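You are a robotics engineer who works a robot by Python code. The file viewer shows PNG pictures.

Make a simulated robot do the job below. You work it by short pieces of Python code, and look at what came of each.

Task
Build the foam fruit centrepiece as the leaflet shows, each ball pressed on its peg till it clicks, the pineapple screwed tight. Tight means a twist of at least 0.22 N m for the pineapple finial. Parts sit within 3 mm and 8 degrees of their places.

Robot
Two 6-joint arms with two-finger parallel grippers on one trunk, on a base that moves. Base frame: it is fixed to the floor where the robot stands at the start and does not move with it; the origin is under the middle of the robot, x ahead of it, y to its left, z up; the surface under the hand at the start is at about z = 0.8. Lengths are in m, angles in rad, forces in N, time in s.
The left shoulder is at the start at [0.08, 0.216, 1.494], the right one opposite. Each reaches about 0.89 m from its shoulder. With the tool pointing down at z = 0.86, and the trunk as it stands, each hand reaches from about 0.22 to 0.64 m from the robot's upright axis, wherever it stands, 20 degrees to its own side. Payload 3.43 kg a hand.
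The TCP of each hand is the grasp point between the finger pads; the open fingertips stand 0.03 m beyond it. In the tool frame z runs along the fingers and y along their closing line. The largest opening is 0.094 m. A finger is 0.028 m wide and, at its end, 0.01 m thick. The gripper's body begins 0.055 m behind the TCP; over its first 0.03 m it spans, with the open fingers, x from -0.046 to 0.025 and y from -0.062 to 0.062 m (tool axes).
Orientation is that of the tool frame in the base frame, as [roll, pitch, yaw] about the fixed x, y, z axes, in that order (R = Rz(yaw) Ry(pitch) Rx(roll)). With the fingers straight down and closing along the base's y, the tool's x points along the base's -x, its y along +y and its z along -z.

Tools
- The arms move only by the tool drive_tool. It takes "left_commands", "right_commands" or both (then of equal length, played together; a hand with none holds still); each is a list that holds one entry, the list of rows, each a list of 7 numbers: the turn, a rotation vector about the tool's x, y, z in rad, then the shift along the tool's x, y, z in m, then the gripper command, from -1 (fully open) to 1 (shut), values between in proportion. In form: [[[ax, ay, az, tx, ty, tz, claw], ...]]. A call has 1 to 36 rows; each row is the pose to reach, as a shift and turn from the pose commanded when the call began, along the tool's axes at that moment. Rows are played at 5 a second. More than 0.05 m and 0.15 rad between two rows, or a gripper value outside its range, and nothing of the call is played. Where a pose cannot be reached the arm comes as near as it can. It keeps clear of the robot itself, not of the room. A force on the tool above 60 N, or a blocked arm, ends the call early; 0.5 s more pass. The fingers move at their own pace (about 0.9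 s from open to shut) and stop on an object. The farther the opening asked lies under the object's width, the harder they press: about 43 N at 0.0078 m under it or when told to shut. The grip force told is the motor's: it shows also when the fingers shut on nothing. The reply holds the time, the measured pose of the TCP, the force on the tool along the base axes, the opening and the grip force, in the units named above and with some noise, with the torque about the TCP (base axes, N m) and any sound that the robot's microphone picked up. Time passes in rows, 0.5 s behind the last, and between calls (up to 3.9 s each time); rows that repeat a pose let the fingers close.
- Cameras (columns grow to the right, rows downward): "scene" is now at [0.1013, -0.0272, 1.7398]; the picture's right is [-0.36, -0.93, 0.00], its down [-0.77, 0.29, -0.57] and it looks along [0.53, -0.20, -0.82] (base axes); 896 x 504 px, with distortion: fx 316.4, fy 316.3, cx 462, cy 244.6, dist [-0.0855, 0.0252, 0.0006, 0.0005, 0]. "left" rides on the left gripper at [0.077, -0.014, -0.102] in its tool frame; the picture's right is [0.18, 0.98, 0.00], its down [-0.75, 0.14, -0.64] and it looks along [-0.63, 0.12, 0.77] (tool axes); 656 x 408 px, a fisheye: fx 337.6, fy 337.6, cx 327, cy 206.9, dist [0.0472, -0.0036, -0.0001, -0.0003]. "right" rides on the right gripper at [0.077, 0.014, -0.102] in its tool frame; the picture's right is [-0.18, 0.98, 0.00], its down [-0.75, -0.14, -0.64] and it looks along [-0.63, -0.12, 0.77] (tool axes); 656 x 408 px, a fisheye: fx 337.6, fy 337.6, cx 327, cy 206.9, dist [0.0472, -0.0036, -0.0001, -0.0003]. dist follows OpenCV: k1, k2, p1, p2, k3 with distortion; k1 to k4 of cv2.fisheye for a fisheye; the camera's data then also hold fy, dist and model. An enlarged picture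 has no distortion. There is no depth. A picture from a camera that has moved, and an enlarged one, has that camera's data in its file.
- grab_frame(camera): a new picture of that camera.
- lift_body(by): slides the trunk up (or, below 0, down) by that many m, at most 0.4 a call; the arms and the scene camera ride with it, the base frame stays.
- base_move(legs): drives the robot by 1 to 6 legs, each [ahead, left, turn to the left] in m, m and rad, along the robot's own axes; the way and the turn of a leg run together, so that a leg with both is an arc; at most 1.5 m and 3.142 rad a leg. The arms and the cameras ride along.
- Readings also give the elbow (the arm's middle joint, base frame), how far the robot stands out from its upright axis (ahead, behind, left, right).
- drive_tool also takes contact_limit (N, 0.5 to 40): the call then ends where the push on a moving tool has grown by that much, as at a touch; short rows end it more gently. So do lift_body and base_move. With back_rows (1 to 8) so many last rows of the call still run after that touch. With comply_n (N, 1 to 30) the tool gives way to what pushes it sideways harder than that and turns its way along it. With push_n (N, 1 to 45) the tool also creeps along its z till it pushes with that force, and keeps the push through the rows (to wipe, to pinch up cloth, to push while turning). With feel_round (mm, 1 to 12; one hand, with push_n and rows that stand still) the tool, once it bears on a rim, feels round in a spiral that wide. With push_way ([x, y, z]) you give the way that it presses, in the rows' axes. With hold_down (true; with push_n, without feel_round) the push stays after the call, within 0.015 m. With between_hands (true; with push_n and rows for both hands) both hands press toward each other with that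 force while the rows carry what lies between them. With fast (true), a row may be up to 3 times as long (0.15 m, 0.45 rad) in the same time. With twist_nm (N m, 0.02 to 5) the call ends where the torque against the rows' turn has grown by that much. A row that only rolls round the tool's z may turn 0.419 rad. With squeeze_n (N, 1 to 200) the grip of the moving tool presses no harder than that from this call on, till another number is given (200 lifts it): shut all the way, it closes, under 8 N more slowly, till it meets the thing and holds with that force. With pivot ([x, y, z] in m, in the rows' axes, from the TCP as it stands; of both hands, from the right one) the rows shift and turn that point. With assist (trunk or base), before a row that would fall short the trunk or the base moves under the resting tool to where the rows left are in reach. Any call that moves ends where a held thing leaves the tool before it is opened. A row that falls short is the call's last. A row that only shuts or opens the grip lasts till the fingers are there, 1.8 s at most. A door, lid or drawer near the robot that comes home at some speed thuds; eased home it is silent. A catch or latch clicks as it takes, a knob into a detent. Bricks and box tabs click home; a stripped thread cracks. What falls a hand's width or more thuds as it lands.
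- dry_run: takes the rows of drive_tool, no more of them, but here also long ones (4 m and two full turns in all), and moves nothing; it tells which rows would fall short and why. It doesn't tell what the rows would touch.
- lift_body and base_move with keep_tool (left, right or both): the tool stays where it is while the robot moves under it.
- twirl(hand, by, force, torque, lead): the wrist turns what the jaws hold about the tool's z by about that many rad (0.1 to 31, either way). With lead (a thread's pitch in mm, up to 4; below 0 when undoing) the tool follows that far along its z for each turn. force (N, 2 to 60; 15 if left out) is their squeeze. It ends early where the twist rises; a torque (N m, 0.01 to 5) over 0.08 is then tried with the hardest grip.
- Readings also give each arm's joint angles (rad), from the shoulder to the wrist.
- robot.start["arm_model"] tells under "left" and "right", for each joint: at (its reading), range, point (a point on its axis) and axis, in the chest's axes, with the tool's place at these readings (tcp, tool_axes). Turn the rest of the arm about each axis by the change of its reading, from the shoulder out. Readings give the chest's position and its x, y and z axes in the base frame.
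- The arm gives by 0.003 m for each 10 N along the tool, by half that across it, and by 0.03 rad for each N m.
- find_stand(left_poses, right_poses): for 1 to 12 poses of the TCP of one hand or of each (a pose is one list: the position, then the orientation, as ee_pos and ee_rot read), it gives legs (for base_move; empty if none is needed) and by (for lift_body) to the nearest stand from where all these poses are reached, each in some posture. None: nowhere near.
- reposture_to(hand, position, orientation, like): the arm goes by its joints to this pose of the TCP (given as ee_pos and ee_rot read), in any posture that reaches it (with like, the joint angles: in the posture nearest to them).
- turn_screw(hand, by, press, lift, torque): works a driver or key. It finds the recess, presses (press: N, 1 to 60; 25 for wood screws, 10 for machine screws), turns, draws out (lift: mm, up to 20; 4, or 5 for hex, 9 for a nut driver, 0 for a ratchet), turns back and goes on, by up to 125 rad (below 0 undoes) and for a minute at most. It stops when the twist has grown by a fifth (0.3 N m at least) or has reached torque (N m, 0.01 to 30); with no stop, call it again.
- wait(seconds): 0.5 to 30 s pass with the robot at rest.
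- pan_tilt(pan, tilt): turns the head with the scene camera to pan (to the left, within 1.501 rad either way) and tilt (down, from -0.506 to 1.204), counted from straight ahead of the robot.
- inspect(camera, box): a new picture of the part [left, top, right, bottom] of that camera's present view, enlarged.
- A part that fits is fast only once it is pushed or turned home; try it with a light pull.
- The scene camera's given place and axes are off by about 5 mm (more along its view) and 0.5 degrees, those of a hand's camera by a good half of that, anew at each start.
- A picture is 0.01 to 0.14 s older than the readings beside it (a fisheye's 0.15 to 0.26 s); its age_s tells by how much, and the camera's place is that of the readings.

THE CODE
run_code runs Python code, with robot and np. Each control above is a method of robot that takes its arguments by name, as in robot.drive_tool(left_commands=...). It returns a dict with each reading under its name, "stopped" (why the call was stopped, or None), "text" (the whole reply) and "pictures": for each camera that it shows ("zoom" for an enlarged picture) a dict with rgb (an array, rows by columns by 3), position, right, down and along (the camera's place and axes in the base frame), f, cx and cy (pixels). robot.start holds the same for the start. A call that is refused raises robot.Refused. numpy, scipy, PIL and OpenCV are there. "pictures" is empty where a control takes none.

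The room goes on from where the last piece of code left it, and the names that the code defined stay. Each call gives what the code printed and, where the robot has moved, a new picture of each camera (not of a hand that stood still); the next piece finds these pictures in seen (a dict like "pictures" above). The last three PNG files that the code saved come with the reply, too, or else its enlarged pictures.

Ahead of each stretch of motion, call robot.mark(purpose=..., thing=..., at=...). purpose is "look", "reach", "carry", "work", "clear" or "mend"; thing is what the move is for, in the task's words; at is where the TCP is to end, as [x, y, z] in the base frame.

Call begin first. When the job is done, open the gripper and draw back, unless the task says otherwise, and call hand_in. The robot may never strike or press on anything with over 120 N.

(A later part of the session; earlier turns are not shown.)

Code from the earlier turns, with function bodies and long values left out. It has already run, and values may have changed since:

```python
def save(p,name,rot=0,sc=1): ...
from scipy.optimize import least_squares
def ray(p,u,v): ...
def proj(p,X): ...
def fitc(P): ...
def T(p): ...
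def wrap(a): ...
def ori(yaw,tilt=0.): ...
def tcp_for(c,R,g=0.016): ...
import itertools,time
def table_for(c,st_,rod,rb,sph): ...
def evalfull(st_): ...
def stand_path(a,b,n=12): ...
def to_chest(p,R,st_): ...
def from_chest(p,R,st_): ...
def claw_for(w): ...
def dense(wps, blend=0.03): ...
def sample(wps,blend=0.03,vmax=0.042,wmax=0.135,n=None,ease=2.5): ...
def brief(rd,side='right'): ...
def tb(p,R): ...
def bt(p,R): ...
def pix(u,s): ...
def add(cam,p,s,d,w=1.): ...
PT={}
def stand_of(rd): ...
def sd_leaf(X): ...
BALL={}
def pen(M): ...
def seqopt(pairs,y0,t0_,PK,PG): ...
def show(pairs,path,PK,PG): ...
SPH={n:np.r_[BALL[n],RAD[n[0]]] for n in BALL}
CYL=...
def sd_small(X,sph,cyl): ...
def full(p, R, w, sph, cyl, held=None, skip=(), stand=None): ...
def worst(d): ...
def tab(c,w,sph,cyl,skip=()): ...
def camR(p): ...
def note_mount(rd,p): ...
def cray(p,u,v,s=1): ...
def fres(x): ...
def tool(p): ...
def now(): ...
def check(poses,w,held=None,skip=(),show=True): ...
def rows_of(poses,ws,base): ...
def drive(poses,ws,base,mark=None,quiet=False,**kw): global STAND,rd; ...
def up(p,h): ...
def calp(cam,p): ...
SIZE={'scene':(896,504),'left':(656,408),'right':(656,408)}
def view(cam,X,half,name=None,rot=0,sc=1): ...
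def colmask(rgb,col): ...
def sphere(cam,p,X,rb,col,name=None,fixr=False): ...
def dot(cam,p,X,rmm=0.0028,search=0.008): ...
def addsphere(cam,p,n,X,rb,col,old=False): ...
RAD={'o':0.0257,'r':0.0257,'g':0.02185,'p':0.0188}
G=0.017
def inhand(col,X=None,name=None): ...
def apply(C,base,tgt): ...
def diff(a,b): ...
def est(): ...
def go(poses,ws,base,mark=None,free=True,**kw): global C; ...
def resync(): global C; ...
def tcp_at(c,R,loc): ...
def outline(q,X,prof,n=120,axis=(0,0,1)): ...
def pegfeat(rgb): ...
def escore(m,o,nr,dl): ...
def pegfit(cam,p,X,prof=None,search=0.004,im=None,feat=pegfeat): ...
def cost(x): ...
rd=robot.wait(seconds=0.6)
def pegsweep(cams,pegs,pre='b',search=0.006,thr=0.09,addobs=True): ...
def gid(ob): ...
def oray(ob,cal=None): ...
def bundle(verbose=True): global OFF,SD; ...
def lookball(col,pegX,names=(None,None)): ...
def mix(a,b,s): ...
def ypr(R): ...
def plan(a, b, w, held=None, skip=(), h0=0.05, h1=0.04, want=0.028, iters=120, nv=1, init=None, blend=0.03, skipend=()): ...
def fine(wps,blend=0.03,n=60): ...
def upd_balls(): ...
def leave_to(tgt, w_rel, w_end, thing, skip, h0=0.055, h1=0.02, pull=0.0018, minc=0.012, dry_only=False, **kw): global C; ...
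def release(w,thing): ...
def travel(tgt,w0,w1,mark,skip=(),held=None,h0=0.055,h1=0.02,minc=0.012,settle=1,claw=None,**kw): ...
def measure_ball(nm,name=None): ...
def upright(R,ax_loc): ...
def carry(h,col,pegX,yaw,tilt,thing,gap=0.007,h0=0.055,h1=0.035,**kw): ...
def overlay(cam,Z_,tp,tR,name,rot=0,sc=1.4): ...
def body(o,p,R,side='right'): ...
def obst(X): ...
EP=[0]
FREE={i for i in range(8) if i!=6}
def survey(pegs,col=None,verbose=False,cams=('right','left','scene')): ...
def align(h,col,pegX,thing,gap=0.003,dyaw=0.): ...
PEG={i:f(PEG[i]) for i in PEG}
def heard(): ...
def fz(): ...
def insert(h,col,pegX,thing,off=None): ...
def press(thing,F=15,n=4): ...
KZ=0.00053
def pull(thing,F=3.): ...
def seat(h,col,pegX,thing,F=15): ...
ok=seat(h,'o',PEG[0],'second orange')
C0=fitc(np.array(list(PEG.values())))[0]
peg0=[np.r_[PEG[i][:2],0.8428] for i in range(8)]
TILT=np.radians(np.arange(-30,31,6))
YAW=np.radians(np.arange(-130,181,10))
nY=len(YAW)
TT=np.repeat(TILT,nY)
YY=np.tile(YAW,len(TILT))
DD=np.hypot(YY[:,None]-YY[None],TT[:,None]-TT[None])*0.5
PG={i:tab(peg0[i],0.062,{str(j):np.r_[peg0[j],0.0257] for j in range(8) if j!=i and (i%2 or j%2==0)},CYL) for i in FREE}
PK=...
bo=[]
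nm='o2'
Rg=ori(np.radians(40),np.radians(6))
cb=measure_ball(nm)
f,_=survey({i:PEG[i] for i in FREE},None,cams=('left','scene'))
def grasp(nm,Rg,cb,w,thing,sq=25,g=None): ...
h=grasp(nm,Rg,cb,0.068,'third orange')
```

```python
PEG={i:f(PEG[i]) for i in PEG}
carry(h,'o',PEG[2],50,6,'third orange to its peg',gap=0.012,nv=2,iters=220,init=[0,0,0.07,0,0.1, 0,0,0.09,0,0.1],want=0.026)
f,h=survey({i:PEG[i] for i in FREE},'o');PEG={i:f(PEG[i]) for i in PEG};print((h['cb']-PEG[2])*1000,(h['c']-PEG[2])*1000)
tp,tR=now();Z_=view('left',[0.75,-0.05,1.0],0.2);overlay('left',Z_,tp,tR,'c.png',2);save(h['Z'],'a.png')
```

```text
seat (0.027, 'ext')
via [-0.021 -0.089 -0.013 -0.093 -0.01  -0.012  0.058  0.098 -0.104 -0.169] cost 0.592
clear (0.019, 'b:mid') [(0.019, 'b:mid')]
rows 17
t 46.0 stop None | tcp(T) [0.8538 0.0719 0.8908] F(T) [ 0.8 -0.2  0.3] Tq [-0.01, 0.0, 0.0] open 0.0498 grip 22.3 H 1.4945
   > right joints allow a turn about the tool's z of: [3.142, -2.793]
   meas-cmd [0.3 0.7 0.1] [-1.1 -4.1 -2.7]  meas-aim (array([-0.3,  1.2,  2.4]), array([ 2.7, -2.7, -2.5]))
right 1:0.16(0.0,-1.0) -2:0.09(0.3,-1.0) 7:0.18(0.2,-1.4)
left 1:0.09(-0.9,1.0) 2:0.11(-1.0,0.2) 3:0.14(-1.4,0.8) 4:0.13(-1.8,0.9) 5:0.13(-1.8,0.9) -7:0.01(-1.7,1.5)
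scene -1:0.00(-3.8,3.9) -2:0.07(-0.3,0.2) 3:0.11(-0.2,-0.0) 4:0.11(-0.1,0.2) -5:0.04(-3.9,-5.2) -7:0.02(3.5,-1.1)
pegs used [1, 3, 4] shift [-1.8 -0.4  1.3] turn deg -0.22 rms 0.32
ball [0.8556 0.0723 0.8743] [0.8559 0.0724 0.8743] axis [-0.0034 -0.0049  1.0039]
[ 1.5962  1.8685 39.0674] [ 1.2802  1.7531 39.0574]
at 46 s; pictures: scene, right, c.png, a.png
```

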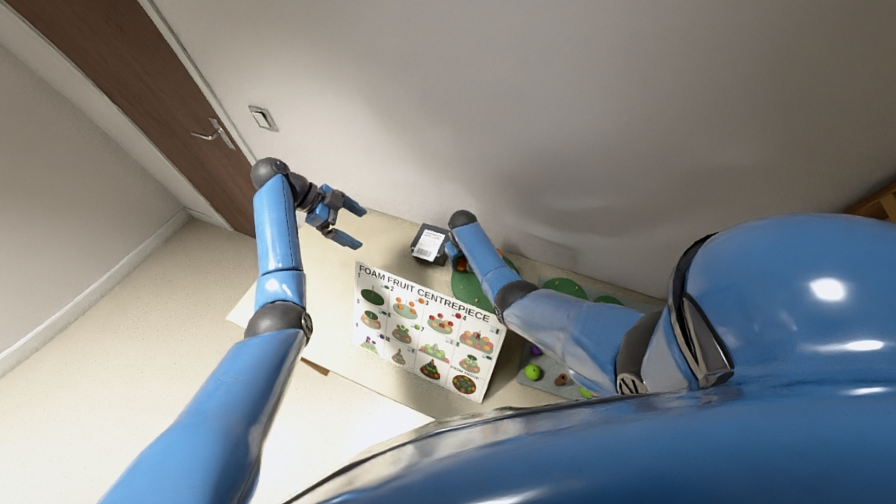

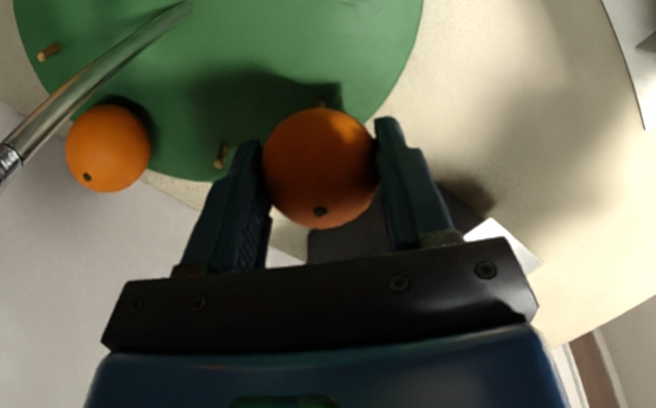

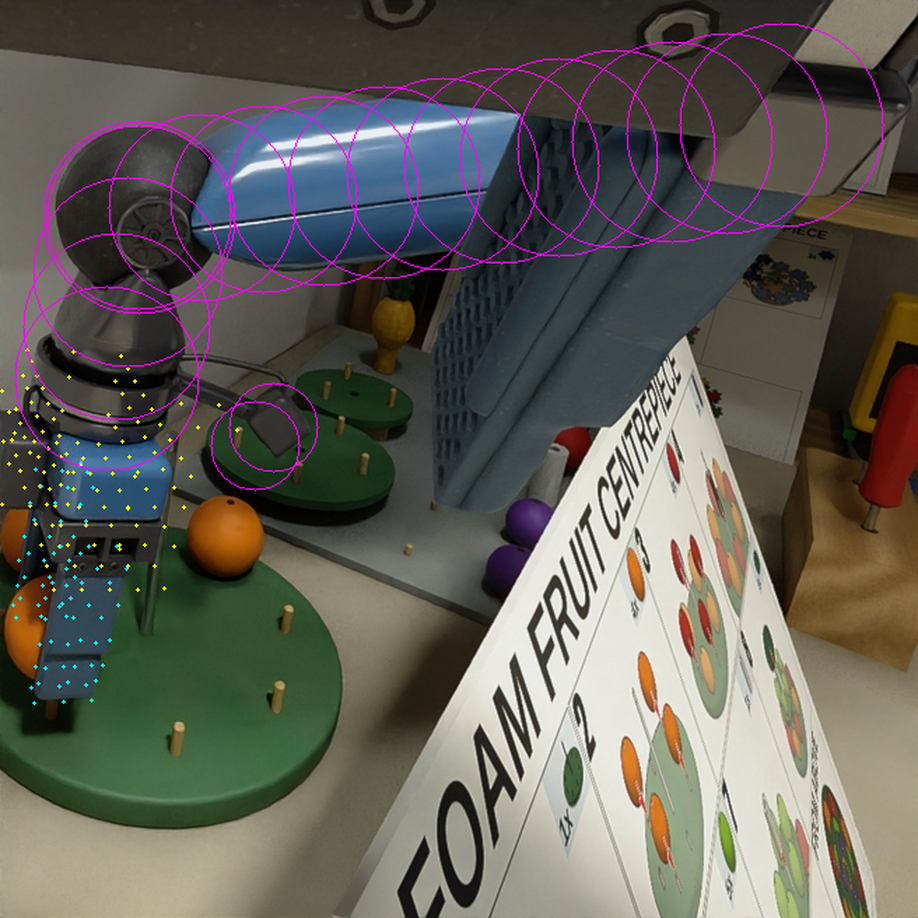

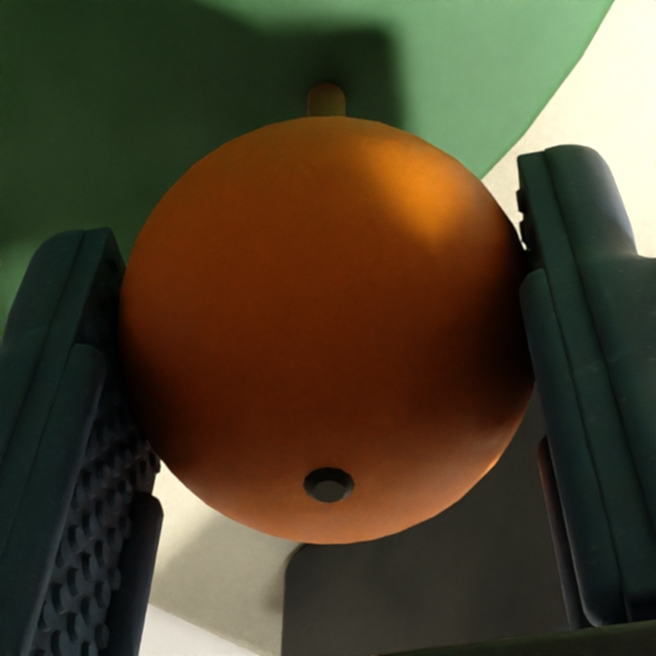

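```python
for e_ in range(1,EP[0]+1):
    ks=[i for i in range(8) if 'e%d_%d'%(e_,i) in PT and SD['e%d_%d'%(e_,i)][:2].max()<0.002];Pp=np.array([T(PT['e%d_%d'%(e_,i)]) for i in ks])
    s=least_squares(lambda x:(Pp[:,:2]-x[:2]-0.0879*np.array([[np.cos(x[2]+np.pi/4*i),np.sin(x[2]+np.pi/4*i)] for i in ks])).ravel(),[0.85,0,0]);print(e_,s.x[:2],np.degrees(s.x[2]),Pp[:,2].mean())
def ring(c,r_,n,a0,z): return {i:np.array([c[0]+r_*np.cos(a0+2*np.pi*i/n),c[1]+r_*np.sin(a0+2*np.pi*i/n),z]) for i in range(n)}
PEG=ring([0.8538,-0.0166],0.0879,8,np.radians(-1.8),0.8343)
def relative(col,pegs,tgt,placed={},cams=('right','left','scene'),verbose=True):
    # unknowns: ball(3) plate shift(2) plate turn(1) one shift per camera(3 each)
    rows=[];rhs=[];nC=len(cams);N=6+3*nC;X0=pegs[tgt] if not isinstance(tgt,np.ndarray) else tgt;txt=[]
    def eq(J,b,sg): rows.append(J/sg);rhs.append(np.atleast_1d(b)/sg)
    def feature(k_,o,d,X,sg):
        M=np.eye(3)-np.outer(d,d);J=np.zeros((3,N));J[:,3:5]=M[:,:2];J[:,5]=M@np.cross([0,0,1],X-X0);J[:,6+3*k_:9+3*k_]=M;eq(J,M@(o-X),np.hypot(sg,0.004*np.linalg.norm(X-X0)))
    h=inhand(col) if col else None
    for k_,cam in enumerate(cams):
        f=robot.grab_frame(camera=cam)['pictures'][cam];q=calp(cam,f);W_,H_=SIZE[cam];used=[]
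        def vis(X):
            if (X-q['position'])@q['along']<0.02: return False
            u,v=proj(q,X);return 8<u<W_-8 and 8<v<H_-8
        for i,X in pegs.items():
            if i in placed or not vis(X): continue
            Z_=view(cam,up(X,-0.008),0.022);f_=pegfit(cam,Z_,X,search=0.004)
            if f_ is None or f_['score']<0.085 or np.abs(f_['shift']).max()>3.9: continue
            o,d=ray(calp(cam,Z_),*f_['uv']);feature(k_,o,d,X,0.0003 if f_['score']>0.105 else 0.0006);used.append(str(i))
        for i,(c_,z_) in placed.items():
            X=np.r_[pegs[i][:2],z_]
            if not vis(X): continue
            Z_=view(cam,X,RAD[c_]*1.6);s_=sphere(cam,Z_,X,RAD[c_],c_)
            if s_ is None or s_['n']<100 or np.linalg.norm(np.cross(s_['d'],X-s_['o']))>0.004: continue
            feature(k_,s_['o'],s_['d'],X,0.0005);used.append('B%s'%i)
        if col:
            s_=h['s'] if cam=='right' else sphere(cam,view(cam,h['c'],0.04),h['c'],RAD[col],col)
            if s_ is not None and s_['n']>70 and np.linalg.norm(np.cross(s_['d'],h['c']-s_['o']))<0.004:
                M=np.eye(3)-np.outer(s_['d'],s_['d']);J=np.zeros((3,N));J[:,:3]=M;J[:,6+3*k_:9+3*k_]=M;eq(J,M@s_['o'],0.0002 if cam=='right' else 0.0004);used.append('held')
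                if cam=='right': J=np.zeros((1,N));J[0,:3]=s_['d'];J[0,6+3*k_:9+3*k_]=s_['d'];eq(J,s_['d']@s_['c'],0.0008)
        J=np.zeros((3,N));J[:,6+3*k_:9+3*k_]=np.eye(3);eq(J,np.zeros(3),{'right':0.0006,'left':0.0015,'scene':0.001}[cam]);txt.append(cam+':'+','.join(used))
    J=np.zeros((3,N));J[:,3:6]=np.diag([1,1,0.1]);eq(J,np.zeros(3),0.002)
    if not col: J=np.zeros((3,N));J[:,:3]=np.eye(3);eq(J,np.zeros(3),1.)
    A=np.vstack(rows);b=np.concatenate(rhs);w=np.ones(len(b))
    for _ in range(4): x=np.linalg.lstsq(A*w[:,None],b*w,rcond=None)[0];r_=A@x-b;w=1/np.sqrt(np.maximum(1,np.abs(r_)/2))
    cov=np.linalg.inv(A.T@A);L=np.zeros((2,N));L[:,:2]=np.eye(2);L[:,3:5]=-np.eye(2)
    out=dict(shift=np.r_[x[3:5],0],turn=x[5],move=lambda X:X+np.r_[x[3:5],0]+x[5]*np.cross([0,0,1],X-X0))
    if verbose: print(' '.join(txt),'| plate',(x[3:5]*1000).round(1),round(np.degrees(x[5]),2),'cams',(x[6:]*1000).round(1),'maxres',round(np.abs(r_).max(),1))
    if col:
        off=x[:3]-X0-out['shift'];h['off']=off;h['cb']=x[:3]+x[6:9];h['peg']=h['cb']-off
        print('off',(off[:2]*1000).round(1),'+-',(np.sqrt(np.diag(L@cov@L.T))*1000).round(1),'gap',round((off[2]-RAD[col])*1000,1),'axis',None if h['axis'] is None else h['axis'][:2].round(3),'loc',(h['loc']*1000).round(1))
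    return out,h
PLACED={6:('o',0.8428),0:('o',0.8428)}
o_,h=relative('o',PEG,2,PLACED)
```

```text
1 [ 0.854  -0.0164] -1.5106782467434614 0.8337662741790768
2 [ 0.8533 -0.0171] -1.3801990209960873 0.8347313844915405
3 [ 0.853 -0.017] -1.6147274405585237 0.8341194288718831
4 [ 0.8515 -0.0173] -1.8153915198506436 0.8354114885163111
right:1,2,7,B0,held left:1,2,3,4,5,B6,held scene:3,4 | plate [-1.8 -0.5] 0.14 cams [-0.2 -0.2 -0.1 -0.7  0.5  1.6  0.3  0.2  0.2] maxres 1.1
off [1.3 2. ] +- [0.4 0.3] gap 14.0 axis [-0.003 -0.005] loc [ 1.2  0.1 16.7]
at 46 s; pictures: 790_zoom.png, 792_zoom.png, 794_zoom.png
```

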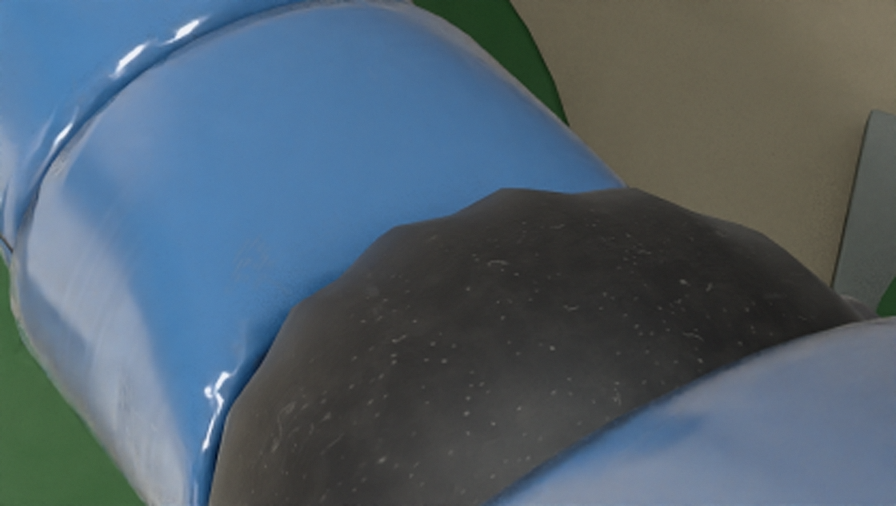

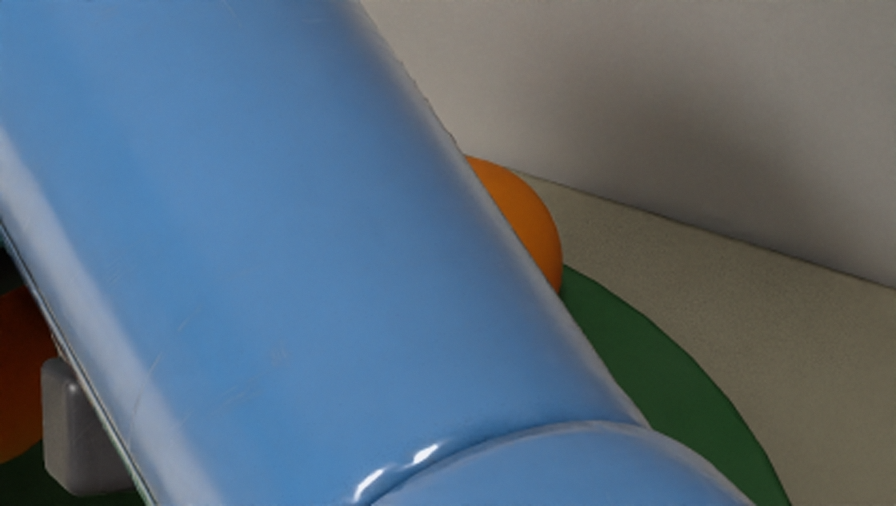

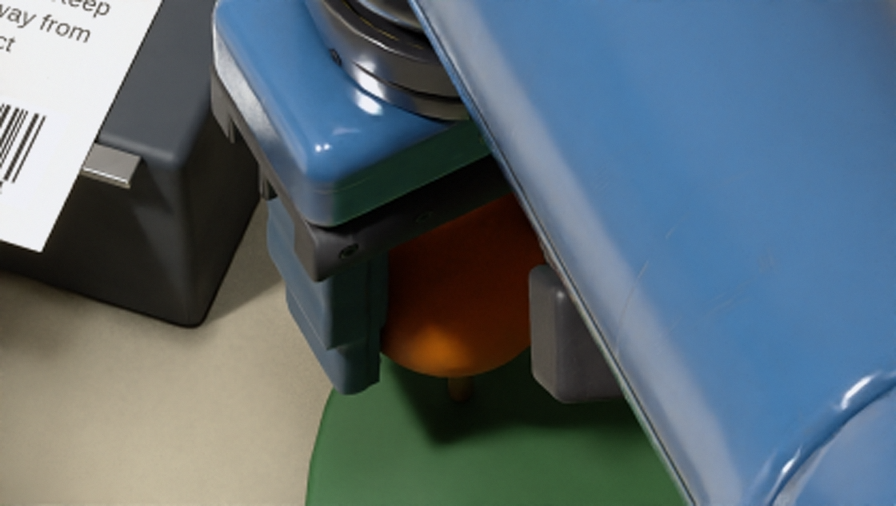

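```python
def insert(h,col,thing,depth=0.0172):
    cur=now();rb=RAD[col];off=h['off'];d=np.r_[-off[:2],0]
    if h['axis'] is not None: d[:2]+=0.6*rb*h['axis'][:2]
    tot=off[2]-rb+depth;gap=off[2]-rb;n=int(np.ceil(tot/0.0048))
    zs=np.linspace(0,tot,n+1)[1:];zs=np.r_[min(0.0015,zs[0]/2),zs] if gap<0.008 else zs
    go([(cur[0]+d+[0,0,-z],cur[1]) for z in zs],0,cur,('work','press the %s on its peg'%thing),free=False,contact_limit=6)
    left=tot-(cur[0][2]-now()[0][2]);print('still to go mm',round(left*1000,1));return left
def seat(h,col,thing,F=15,depth=0.0172):
    left=insert(h,col,thing,depth);snapped='snap' in heard()
    if left>0.005: print('CAUGHT');return False
    if not snapped: snapped=press(thing,F)
    if not snapped: print('NO SNAP');return False
    f_,rise=pull(thing);return f_<-1.0 and rise<2.5
PEG={i:(PEG[i]+o_['move'](PEG[i]))/2 for i in PEG}
ok=seat(h,'o','third orange');print(ok)
o_,h=relative('o',PEG,2,PLACED);save(h['Z'],'a.png')
```

```text
t 47.8 stop None | tcp(T) [0.8534 0.0699 0.8602] F(T) [-1.3  0.8  2.1] Tq [0.2, 0.0, 0.0] open 0.0498 grip 21.9 H 1.4945
   > right joints allow a turn about the tool's z of: [3.142, -2.793]
   > heard: snap
   meas-cmd [2.4 1.3 0.6] [ 1.8 -5.9 -1.8]  meas-aim (array([1.9, 0.7, 0.4]), array([ 2.8, -1.9,  0.9]))
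still to go mm 0.4
   meas-cmd [ 0.3  0.5 -1.7] [ 1.5 -1.  -2.7]  meas-aim (array([-2. , -0.8, -2.2]), array([-0.2,  4.9, -0.9]))
pull F [ 1.7  1.5 -1.2] [-0.8  3.2 -2.9] rise 0.5 
True
right:3,B0,held left:1,3,4,5,B6,held scene:3,4 | plate [-1.  -0.3] 0.1 cams [ 0.  -0.1  0.5 -1.2  1.  -0.3  0.3 -0.3  0.1] maxres 1.2
off [-0.1  0. ] +- [0.4 0.4] gap -17.5 axis [-0.006 -0.01 ] loc [ 1.2  0.1 16.8]
at 49 s; pictures: scene, right, a.png
```

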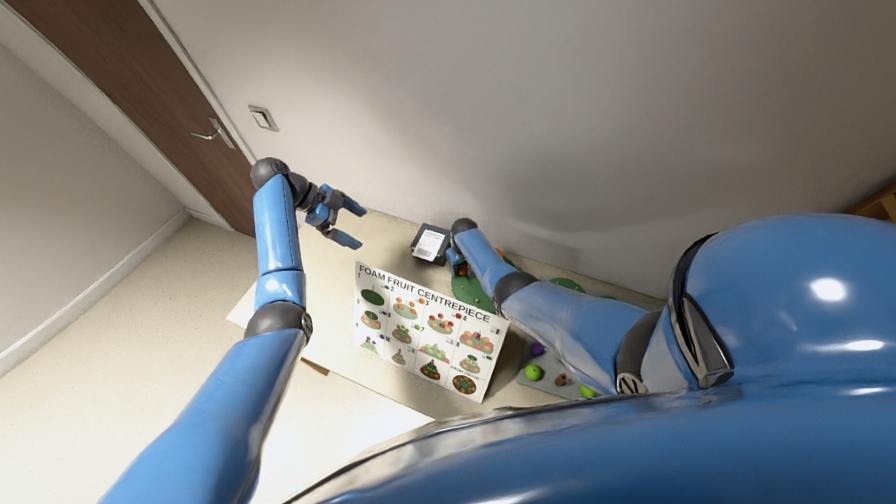

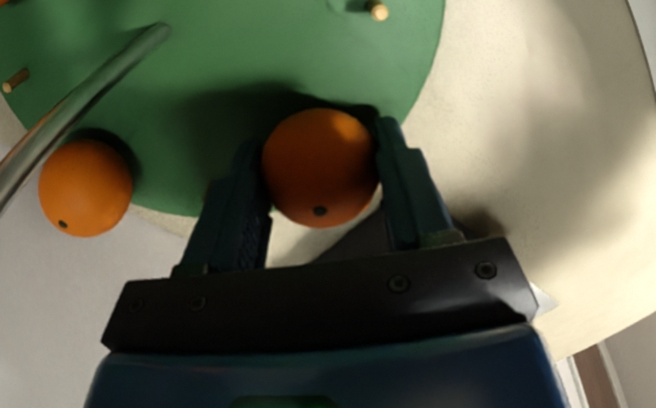

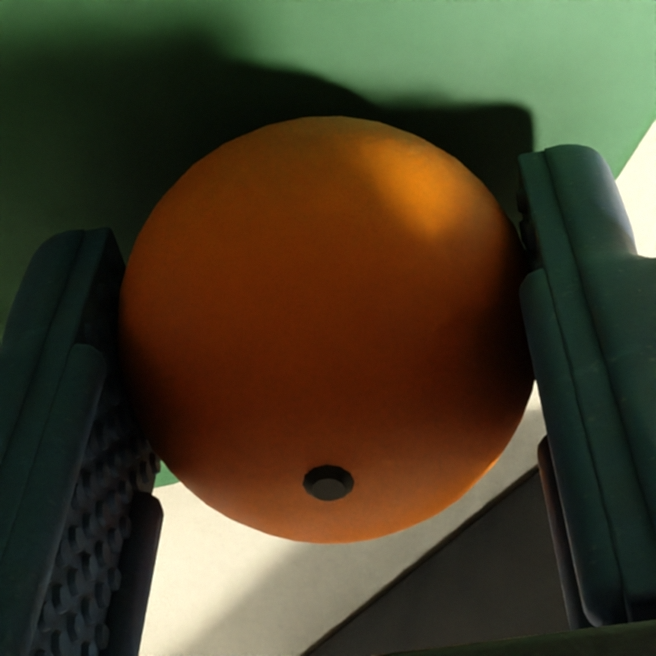

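```python
release(0.064,'third orange');FREE.discard(2);SPH['B2']=np.r_[PEG[2][:2],0.843,0.0257];PLACED[2]=('o',0.8428)
PEG={i:(PEG[i]+o_['move'](PEG[i]))/2 for i in PEG};C0=fitc(np.array(list(PEG.values())))[0];CYL['rod'][:2]=C0;CYL['plate'][:2]=C0
nm='o4';Rg=ori(np.radians(50),np.radians(-24))
travel((up(tcp_for(BALL[nm],Rg,G),0.045),Rg),0.064,0.068,('reach','last orange'),skip=('B2',),want=0.026,nv=2,iters=220,h0=0.06,init=[0,0,0.08,0,0.1, 0.03,0,0.04,0,0.1])
cb=measure_ball(nm,'a.png')
o_,_=relative(None,PEG,4,PLACED,cams=('left','scene'))
```

```text
meas-cmd [ 1.3 -0.   0.1] [ 2.4 -1.  -3.3]  meas-aim (array([ 0.9, -0.5,  1.7]), array([ 0.8,  0. , -0.7]))
released 0.0639 [-1.   0.  -0.6] None
via [ 0.07   0.121  0.065 -0.082  0.043  0.126  0.049 -0.01  -0.082  0.22 ] cost 0.843
clear (0.026, 'leaf') []
rows 22
t 54.6 stop None | tcp(T) [ 0.6369 -0.5433  0.895 ] F(T) [-0.3 -0.2 -0.6] Tq [-0.01, -0.02, -0.02] open 0.0673 grip 0.1 H 1.4949
   > right joints allow a turn about the tool's z of: [4.538, -1.396]
   meas-cmd [ 4.7 -1.   3. ] [-4.  -2.6 -0.6]  meas-aim (array([ 4.1, -0.6,  2.5]), array([-1.1, -1.2, -0.5]))
o4 by size [ 0.6315 -0.5493  0.8335] by height [ 0.6317 -0.5493  0.832 ] prior [ 0.6305 -0.5491  0.832 ] n 180 dot [ 0.6318 -0.5493  0.8579]
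left:1,3,4,5,7,B6,B0,B2 scene:1,3,4,5,7,B6,B0,B2 | plate [-0.6 -0.5] 0.05 cams [-1.1  0.4 -0.3  0.3 -0.3  0.5] maxres 0.8
at 55 s; pictures: scene, right, a.png
```

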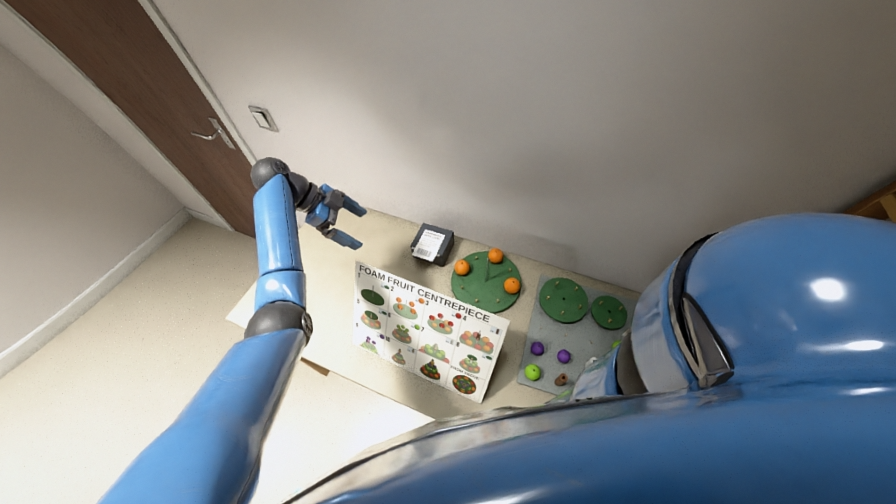

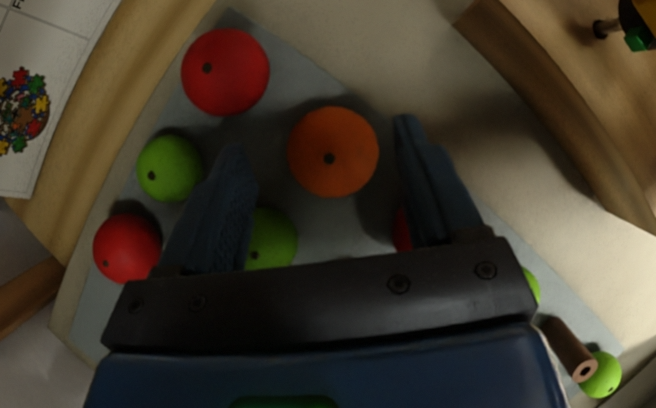

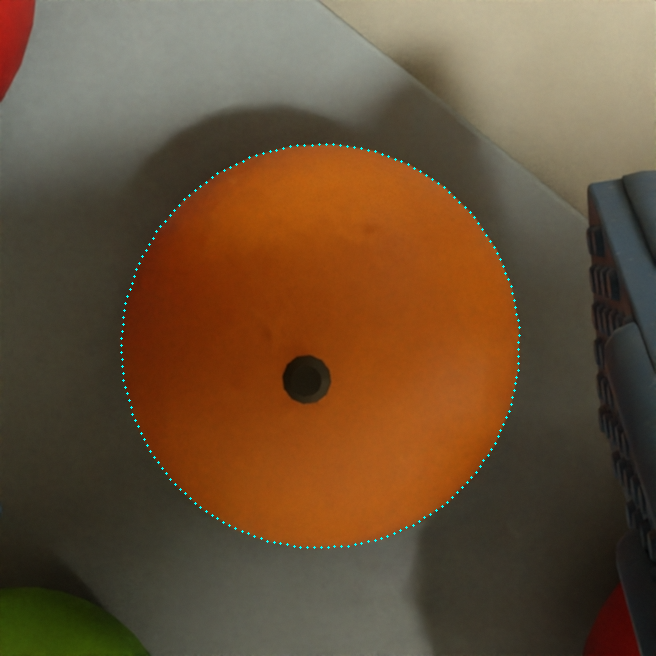

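```python
def note_balls(nms):
    for n in nms:
        if n not in SPH: continue
        Z_=view('right',BALL[n],RAD[n[0]]*1.6);s_=sphere('right',Z_,BALL[n],RAD[n[0]],n[0])
        if s_ is None or s_['n']<110: continue
        cz=s_['o']+s_['d']*(BALL[n][2]-s_['o'][2])/s_['d'][2];print(n,((cz-BALL[n])*1000).round(1),s_['n']);BALL[n][:2]=(cz[:2]+s_['c'][:2])/2;SPH[n][:2]=BALL[n][:2]
note_balls(['r3','g5','r4','r2'])
PEG={i:(PEG[i]+o_['move'](PEG[i]))/2 for i in PEG};C0=fitc(np.array(list(PEG.values())))[0];CYL['rod'][:2]=C0;CYL['plate'][:2]=C0
h=grasp(nm,Rg,cb,0.068,'last orange');save(h['Z'],'a.png')
def options(h,col,pegX,tilt,ys,w=None):
    for y in ys:
        R_=upright(ori(np.radians(y),np.radians(tilt)),h['tR'].T@h['axis']);d_=full(tcp_at(up(pegX,RAD[col]-0.018),R_,h['loc']),R_,w or 2*RAD[col]+0.012,SPH,CYL);print(y,sorted([(round(float(v),3),n) for n,v in d_.items()])[:4])
options(h,'o',PEG[4],-24,range(30,91,10))
```

```text
r3 [ 5.7 -5.1  0. ] 180
g5 [0.3 0.2 0. ] 166
r4 [ 0.  -0.1  0. ] 147
clear (0.032, 'self') []
t 57.1 stop None | tcp(T) [ 0.6342 -0.5453  0.8478] F(T) [-0.2  0.6  0.2] Tq [0.03, 0.03, -0.01] open 0.0498 grip 22.6 H 1.4949
   > right joints allow a turn about the tool's z of: [4.363, -1.396]
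   meas-cmd [ 4.3 -2.2  4.1] [-4.4 -3.   1.6]  meas-aim (array([-0.5, -1. ,  1.1]), array([-0.4, -0.4,  2.2]))
held [ 0.6312 -0.5499  0.836 ] loc [ 0.3  0.2 15.3] axis [-0.0167  0.0123  1.0037] 154
30 [(0.009, 'h:rod'), (0.03, 'ext'), (0.032, 'leaf'), (0.054, 'h:B2')]
40 [(0.013, 'h:rod'), (0.027, 'ext'), (0.032, 'leaf'), (0.056, 'h:B2')]
50 [(0.014, 'h:rod'), (0.027, 'ext'), (0.029, 'leaf'), (0.054, 'f:rod')]
60 [(0.022, 'h:rod'), (0.023, 'leaf'), (0.03, 'ext'), (0.052, 'h:B2')]
70 [(0.014, 'leaf'), (0.028, 'h:rod'), (0.037, 'ext'), (0.051, 'h:B2')]
80 [(0.004, 'leaf'), (0.032, 'h:rod'), (0.047, 'ext'), (0.055, 'h:B2')]
90 [(-0.006, 'leaf'), (0.034, 'h:rod'), (0.054, 'h:B2'), (0.059, 'ext')]
at 57 s; pictures: scene, right, a.png
```

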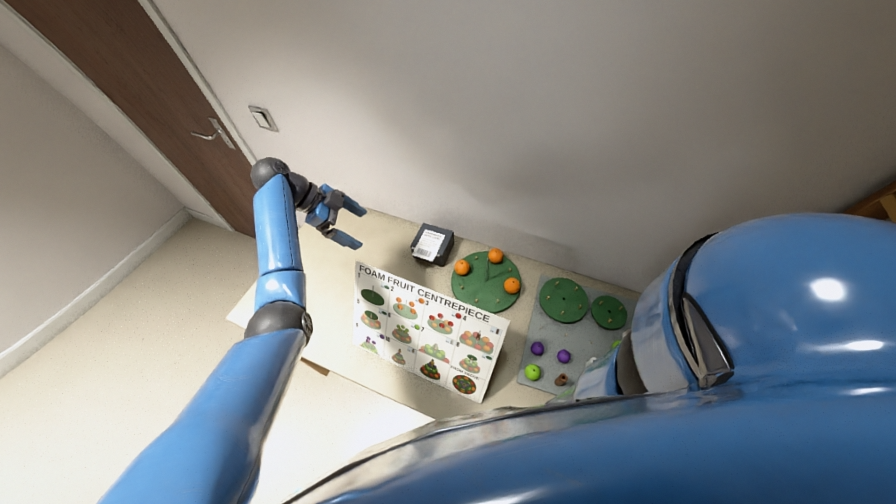

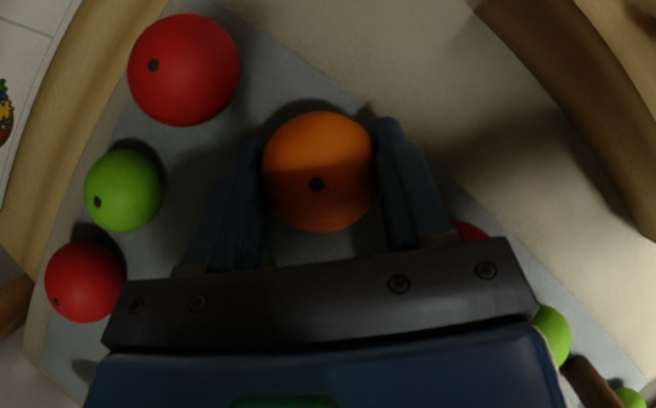

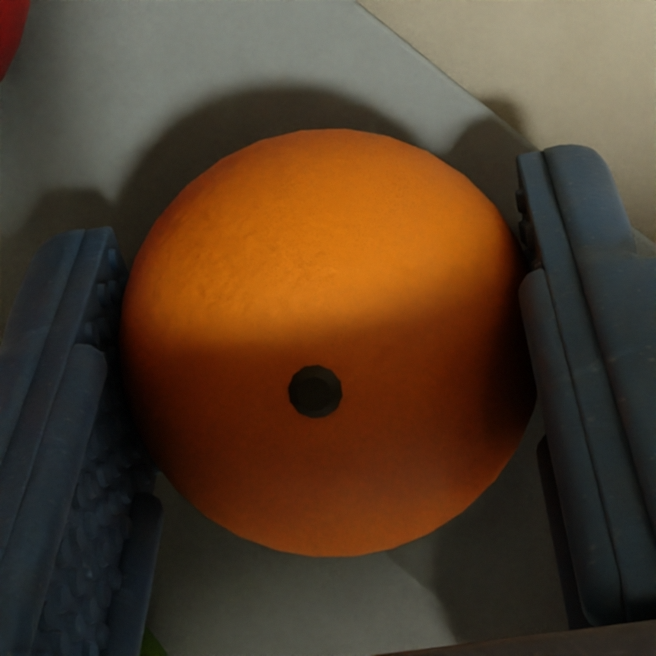

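```python
carry(h,'o',PEG[4],60,-24,'last orange to its peg',gap=0.012,nv=2,iters=260,init=[0.03,0,0.02,0,0.1, 0.03,0,0.07,0,0.0],want=0.024)
o_,h=relative('o',PEG,4,PLACED)
tp,tR=now();Z_=view('left',[0.72,-0.05,1.0],0.2);overlay('left',Z_,tp,tR,'c.png',2);save(h['Z'],'a.png')
Z_=view('scene',[0.72,-0.08,1.05],0.12);overlay('scene',Z_,tp,tR,'b.png',0)
print(sorted([(round(float(v),3),n) for n,v in full(up(tp,-0.03),tR,0.064,SPH,CYL).items()])[:4])
```

```text
seat (0.022, 'h:rod')
via [ 0.053 -0.061  0.017 -0.041  0.005  0.129  0.128  0.014 -0.126  0.025] cost 0.827
clear (0.016, 'leaf') [(0.019, 'h:rod'), (0.017, 'leaf'), (0.016, 'leaf'), (0.016, 'leaf')]
rows 21
t 61.8 stop None | tcp(T) [ 0.7656 -0.009   0.8874] F(T) [0.6 0.2 0.2] Tq [-0.01, 0.0, 0.03] open 0.0498 grip 22.5 H 1.495
   > right joints allow a turn about the tool's z of: [3.142, -2.618]
   meas-cmd [-0.4  1.2 -0.6] [-4.5 -5.9  1. ]  meas-aim (array([-1.4,  1.3,  1.3]), array([-1.4, -4.8,  1.1]))
right:5,7,B6,held left:1,3,4,7,B0,B2,held scene:7,B0 | plate [ 0.4 -0.3] -0.06 cams [ 0.2 -0.   0.4 -1.8  0.2  0.5  0.2 -0.1  0.1] maxres 1.2
off [-1.8  1.8] +- [0.4 0.4] gap 11.9 axis [-0.006  0.004] loc [ 0.2  0.2 15.4]
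[(0.022, 'leaf'), (0.024, 'h:rod'), (0.032, 'ext'), (0.053, 'h:B2')]
at 62 s; pictures: scene, right, c.png, a.png, b.png
```

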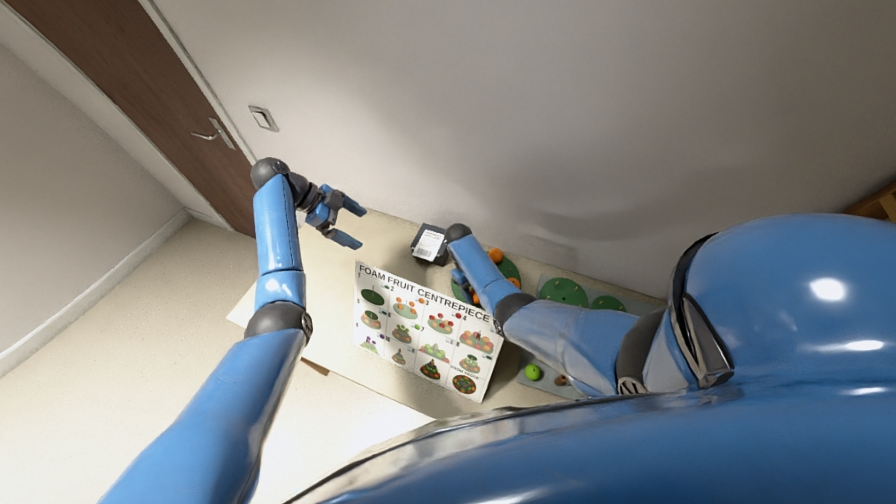

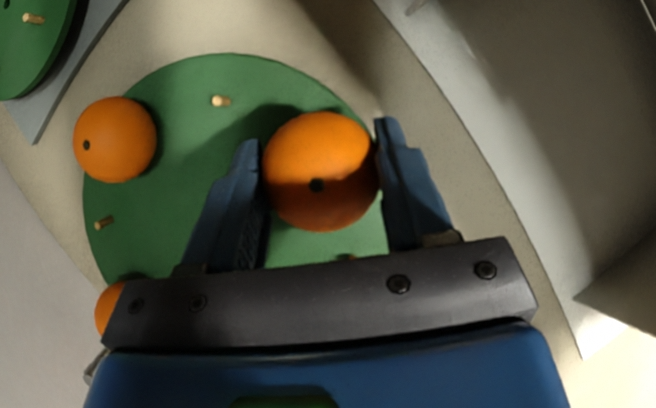

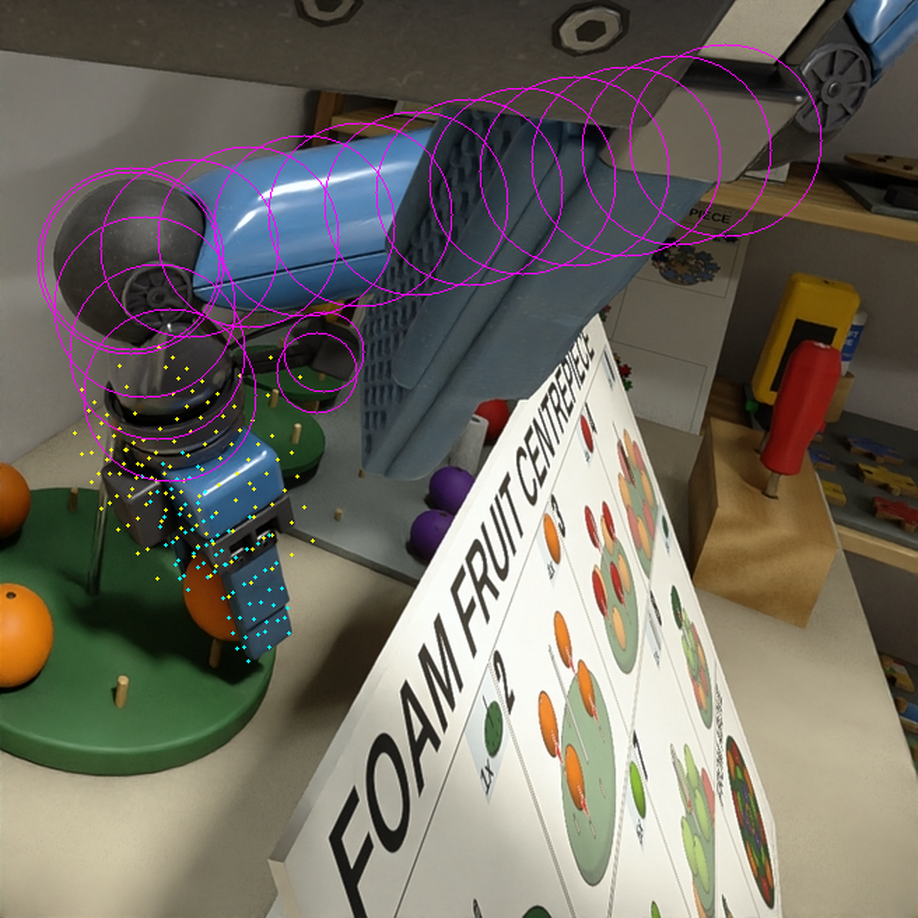

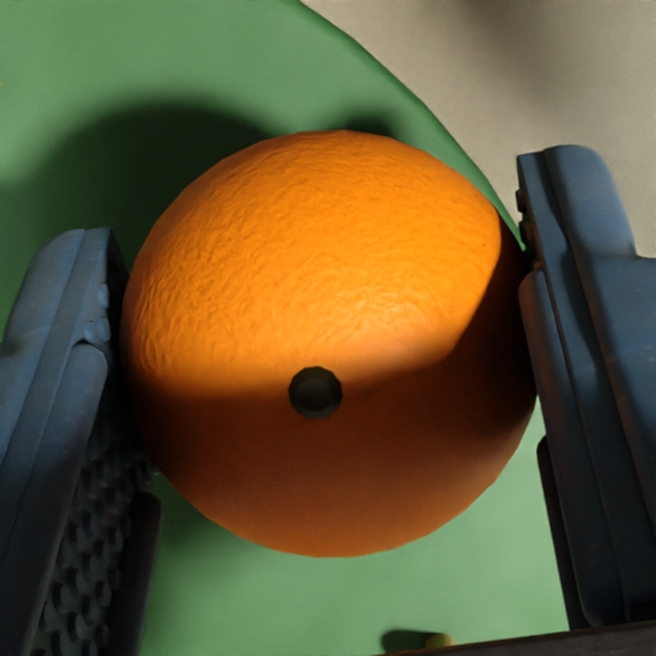

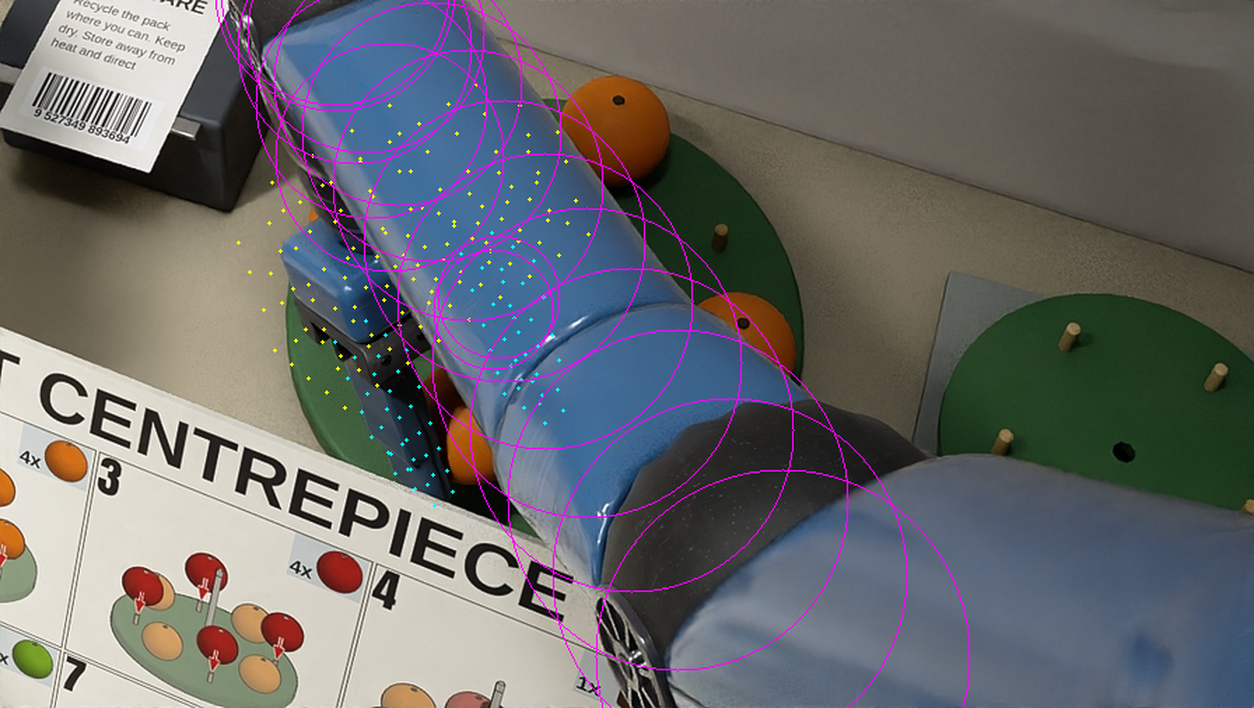

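```python
ok=seat(h,'o','last orange');print(ok)
o_,h=relative('o',PEG,4,PLACED);save(h['Z'],'a.png')
```

```text
t 63.4 stop stopped in row 6 (right hand): the force on the tool changed by as much as was asked; the commanded pose now lies on the row's line, as far along as the tool got | tcp(T) [ 0.768  -0.0111  0.8718] F(T) [0.4 1.2 0.9] Tq [0.02, 0.01, -0.03] open 0.0498 grip 22.8 H 1.4949
   > right joints allow a turn about the tool's z of: [3.142, -2.618]
   > stopped in row 6 (right hand): the force on the tool changed by as much as was asked; the commanded pose now lies on the row's line, as far along as the tool got
still to go mm 14.6
CAUGHT
False
right:5,7,B6,held left:1,3,7,B0,B2 scene:7,B0 | plate [ 0.4 -0.5] 0.04 cams [-0.  -0.3  0.1 -0.1  1.8 -1.3  0.2 -0.1  0.1] maxres 1.2
off [ 0.3 -0.3] +- [0.5 0.5] gap -1.4 axis [-0.003  0.002] loc [ 0.2  0.2 15.3]
at 63 s; pictures: scene, right, a.png
```

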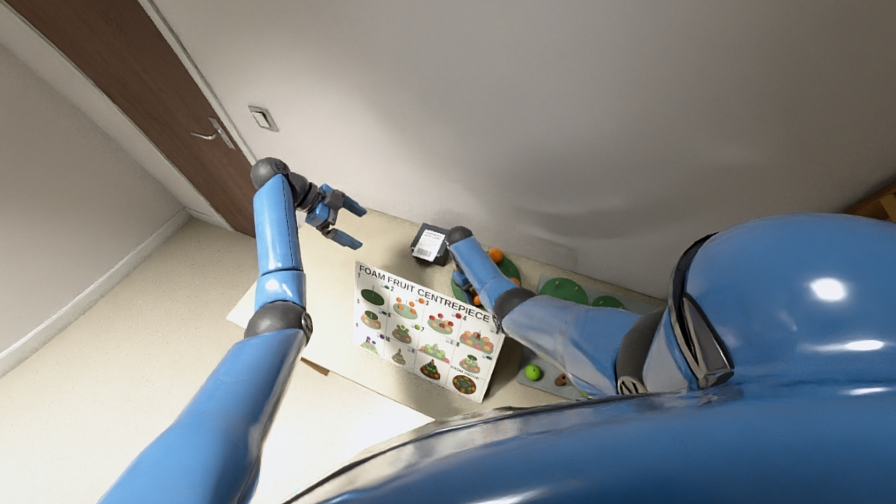

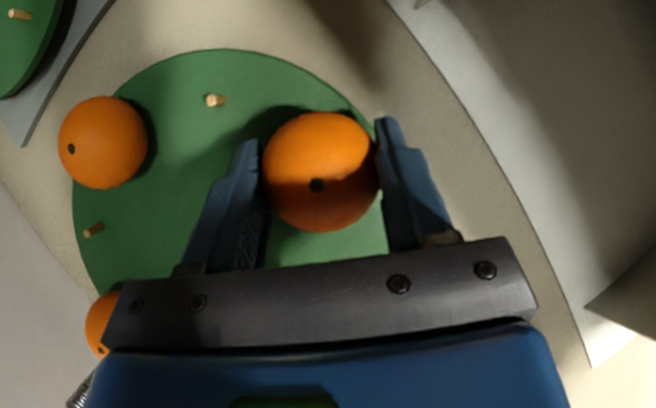

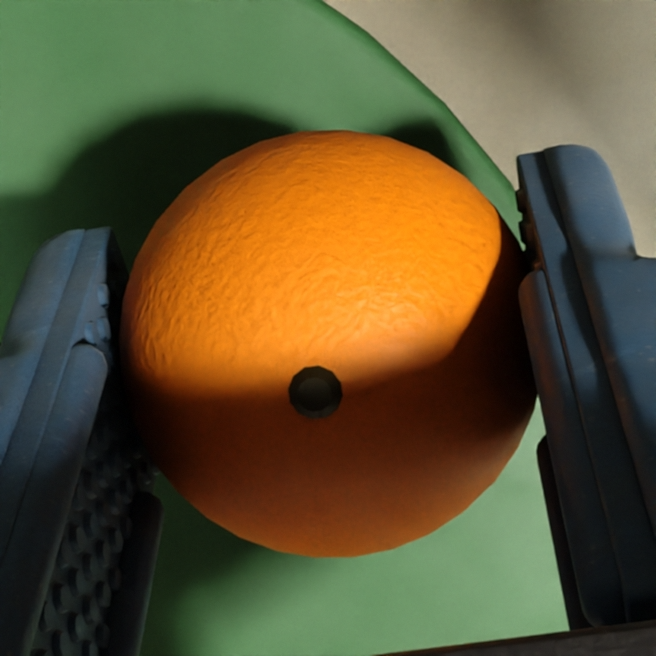

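```python
Z_=view('left',up(PEG[4],0.015),0.045);im=Z_['rgb'].copy();q=calp('left',Z_)
s_=sphere('left',Z_,h['c'],0.0257,'o','b.png');print(s_);print(pegfit('left',Z_,PEG[4],im=im))
save(im,'a.png',2,1.4)
for i in (3,5,7,1):
    Z2_=view('left',up(PEG[i],-0.008),0.022);print(i,pegfit('left',Z2_,PEG[i]))
print(h['c'],PEG[4])
```

```text
{'o': array([0.627 , 0.4017, 1.1979]), 'd': array([ 0.2475, -0.7473, -0.6166]), 'a': np.float64(0.046668680924132386), 'n': 74, 'c': array([ 0.7633, -0.01  ,  0.8582]), 'uv': array([338.2853, 363.7267]), 'rms': 0.14744266474966955}
{'uv': array([355.9329, 269.0796]), 'score': np.float64(0.06391504406929016), 'shift': array([ 1.0184, -2.634 ])}
3 {'uv': array([331.5342, 359.5469]), 'score': np.float64(0.1429787278175354), 'shift': array([ 0.9288, -1.7837])}
5 {'uv': array([328.5267, 352.2502]), 'score': np.float64(0.008052747696638107), 'shift': array([-0.0028, -2.6581])}
7 {'uv': array([334.8226, 349.5873]), 'score': np.float64(0.15227237343788147), 'shift': array([ 1.147 , -1.5825])}
1 {'uv': array([335.4391, 357.7022]), 'score': np.float64(0.12212783843278885), 'shift': array([ 1.51  , -1.1751])}
[ 0.7651 -0.0157  0.8587] [ 0.7645 -0.0147  0.8343]
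at 63 s; pictures: b.png, a.png
```

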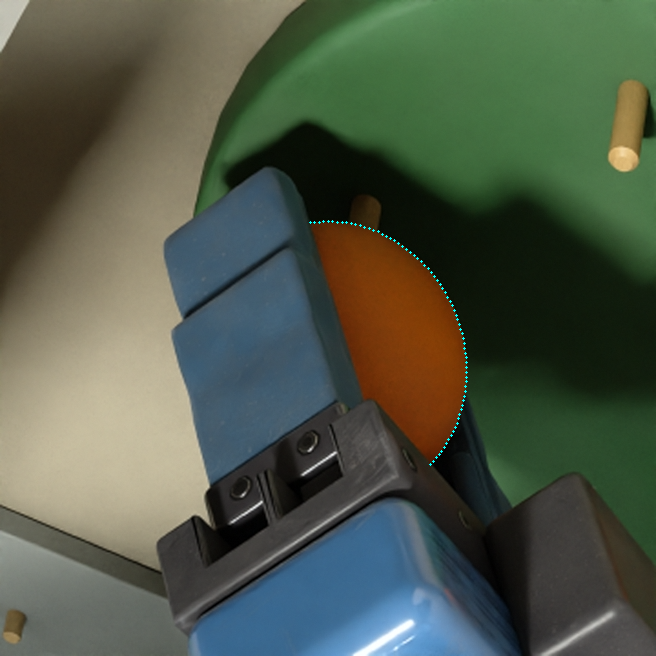

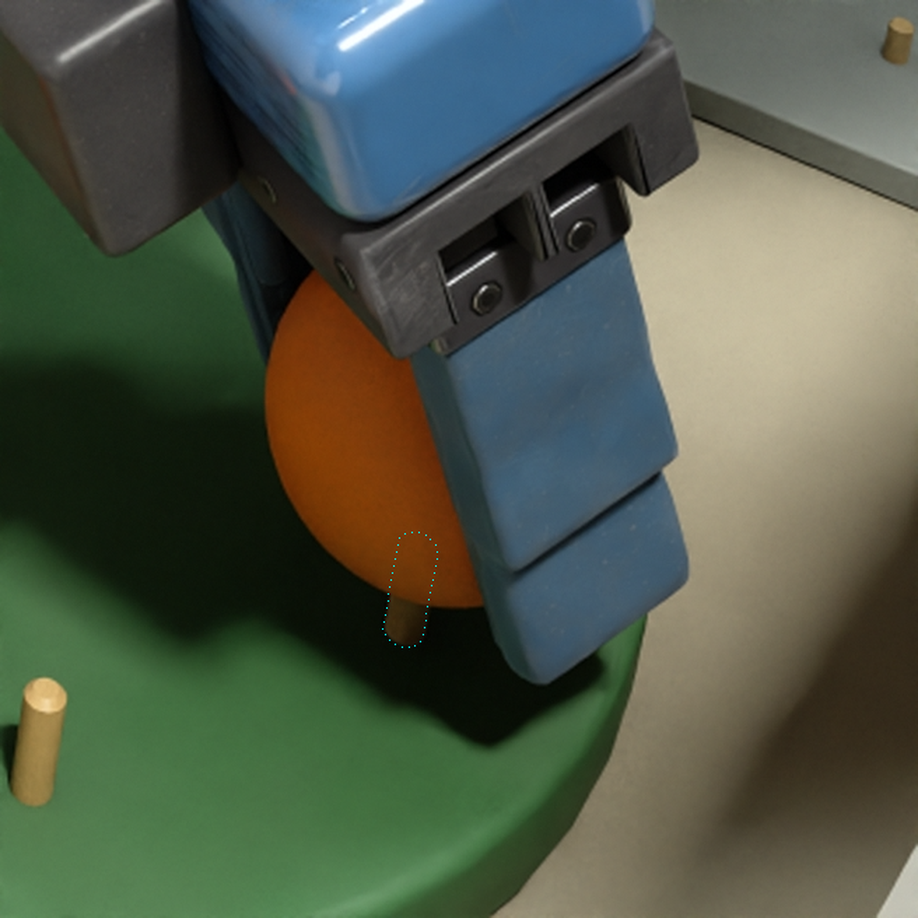

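```python
cur=now();d=np.r_[0.0004,0.0007,0]
go([(cur[0]+d+[0,0,-z],cur[1]) for z in (0.0005,0.003,0.006,0.009,0.012,0.0146)],0,cur,('work','press the last orange on its peg'),free=False,contact_limit=9)
print('sank',(cur[0][2]-now()[0][2])*1000)
```

```text
t 64.9 stop None | tcp(T) [ 0.7695 -0.011   0.8586] F(T) [-2.5  1.8  2.6] Tq [0.06, 0.14, -0.02] open 0.0498 grip 23.1 H 1.495
   > right joints allow a turn about the tool's z of: [3.142, -2.618]
   meas-cmd [  1.8  -3.2 -14.4] [-3.2 -1.   1.6]  meas-aim (array([ 0.2, -1.9,  0.8]), array([ 0.4,  2.2, -0.3]))
sank 13.847109473741348
at 65 s; pictures: scene, right
```

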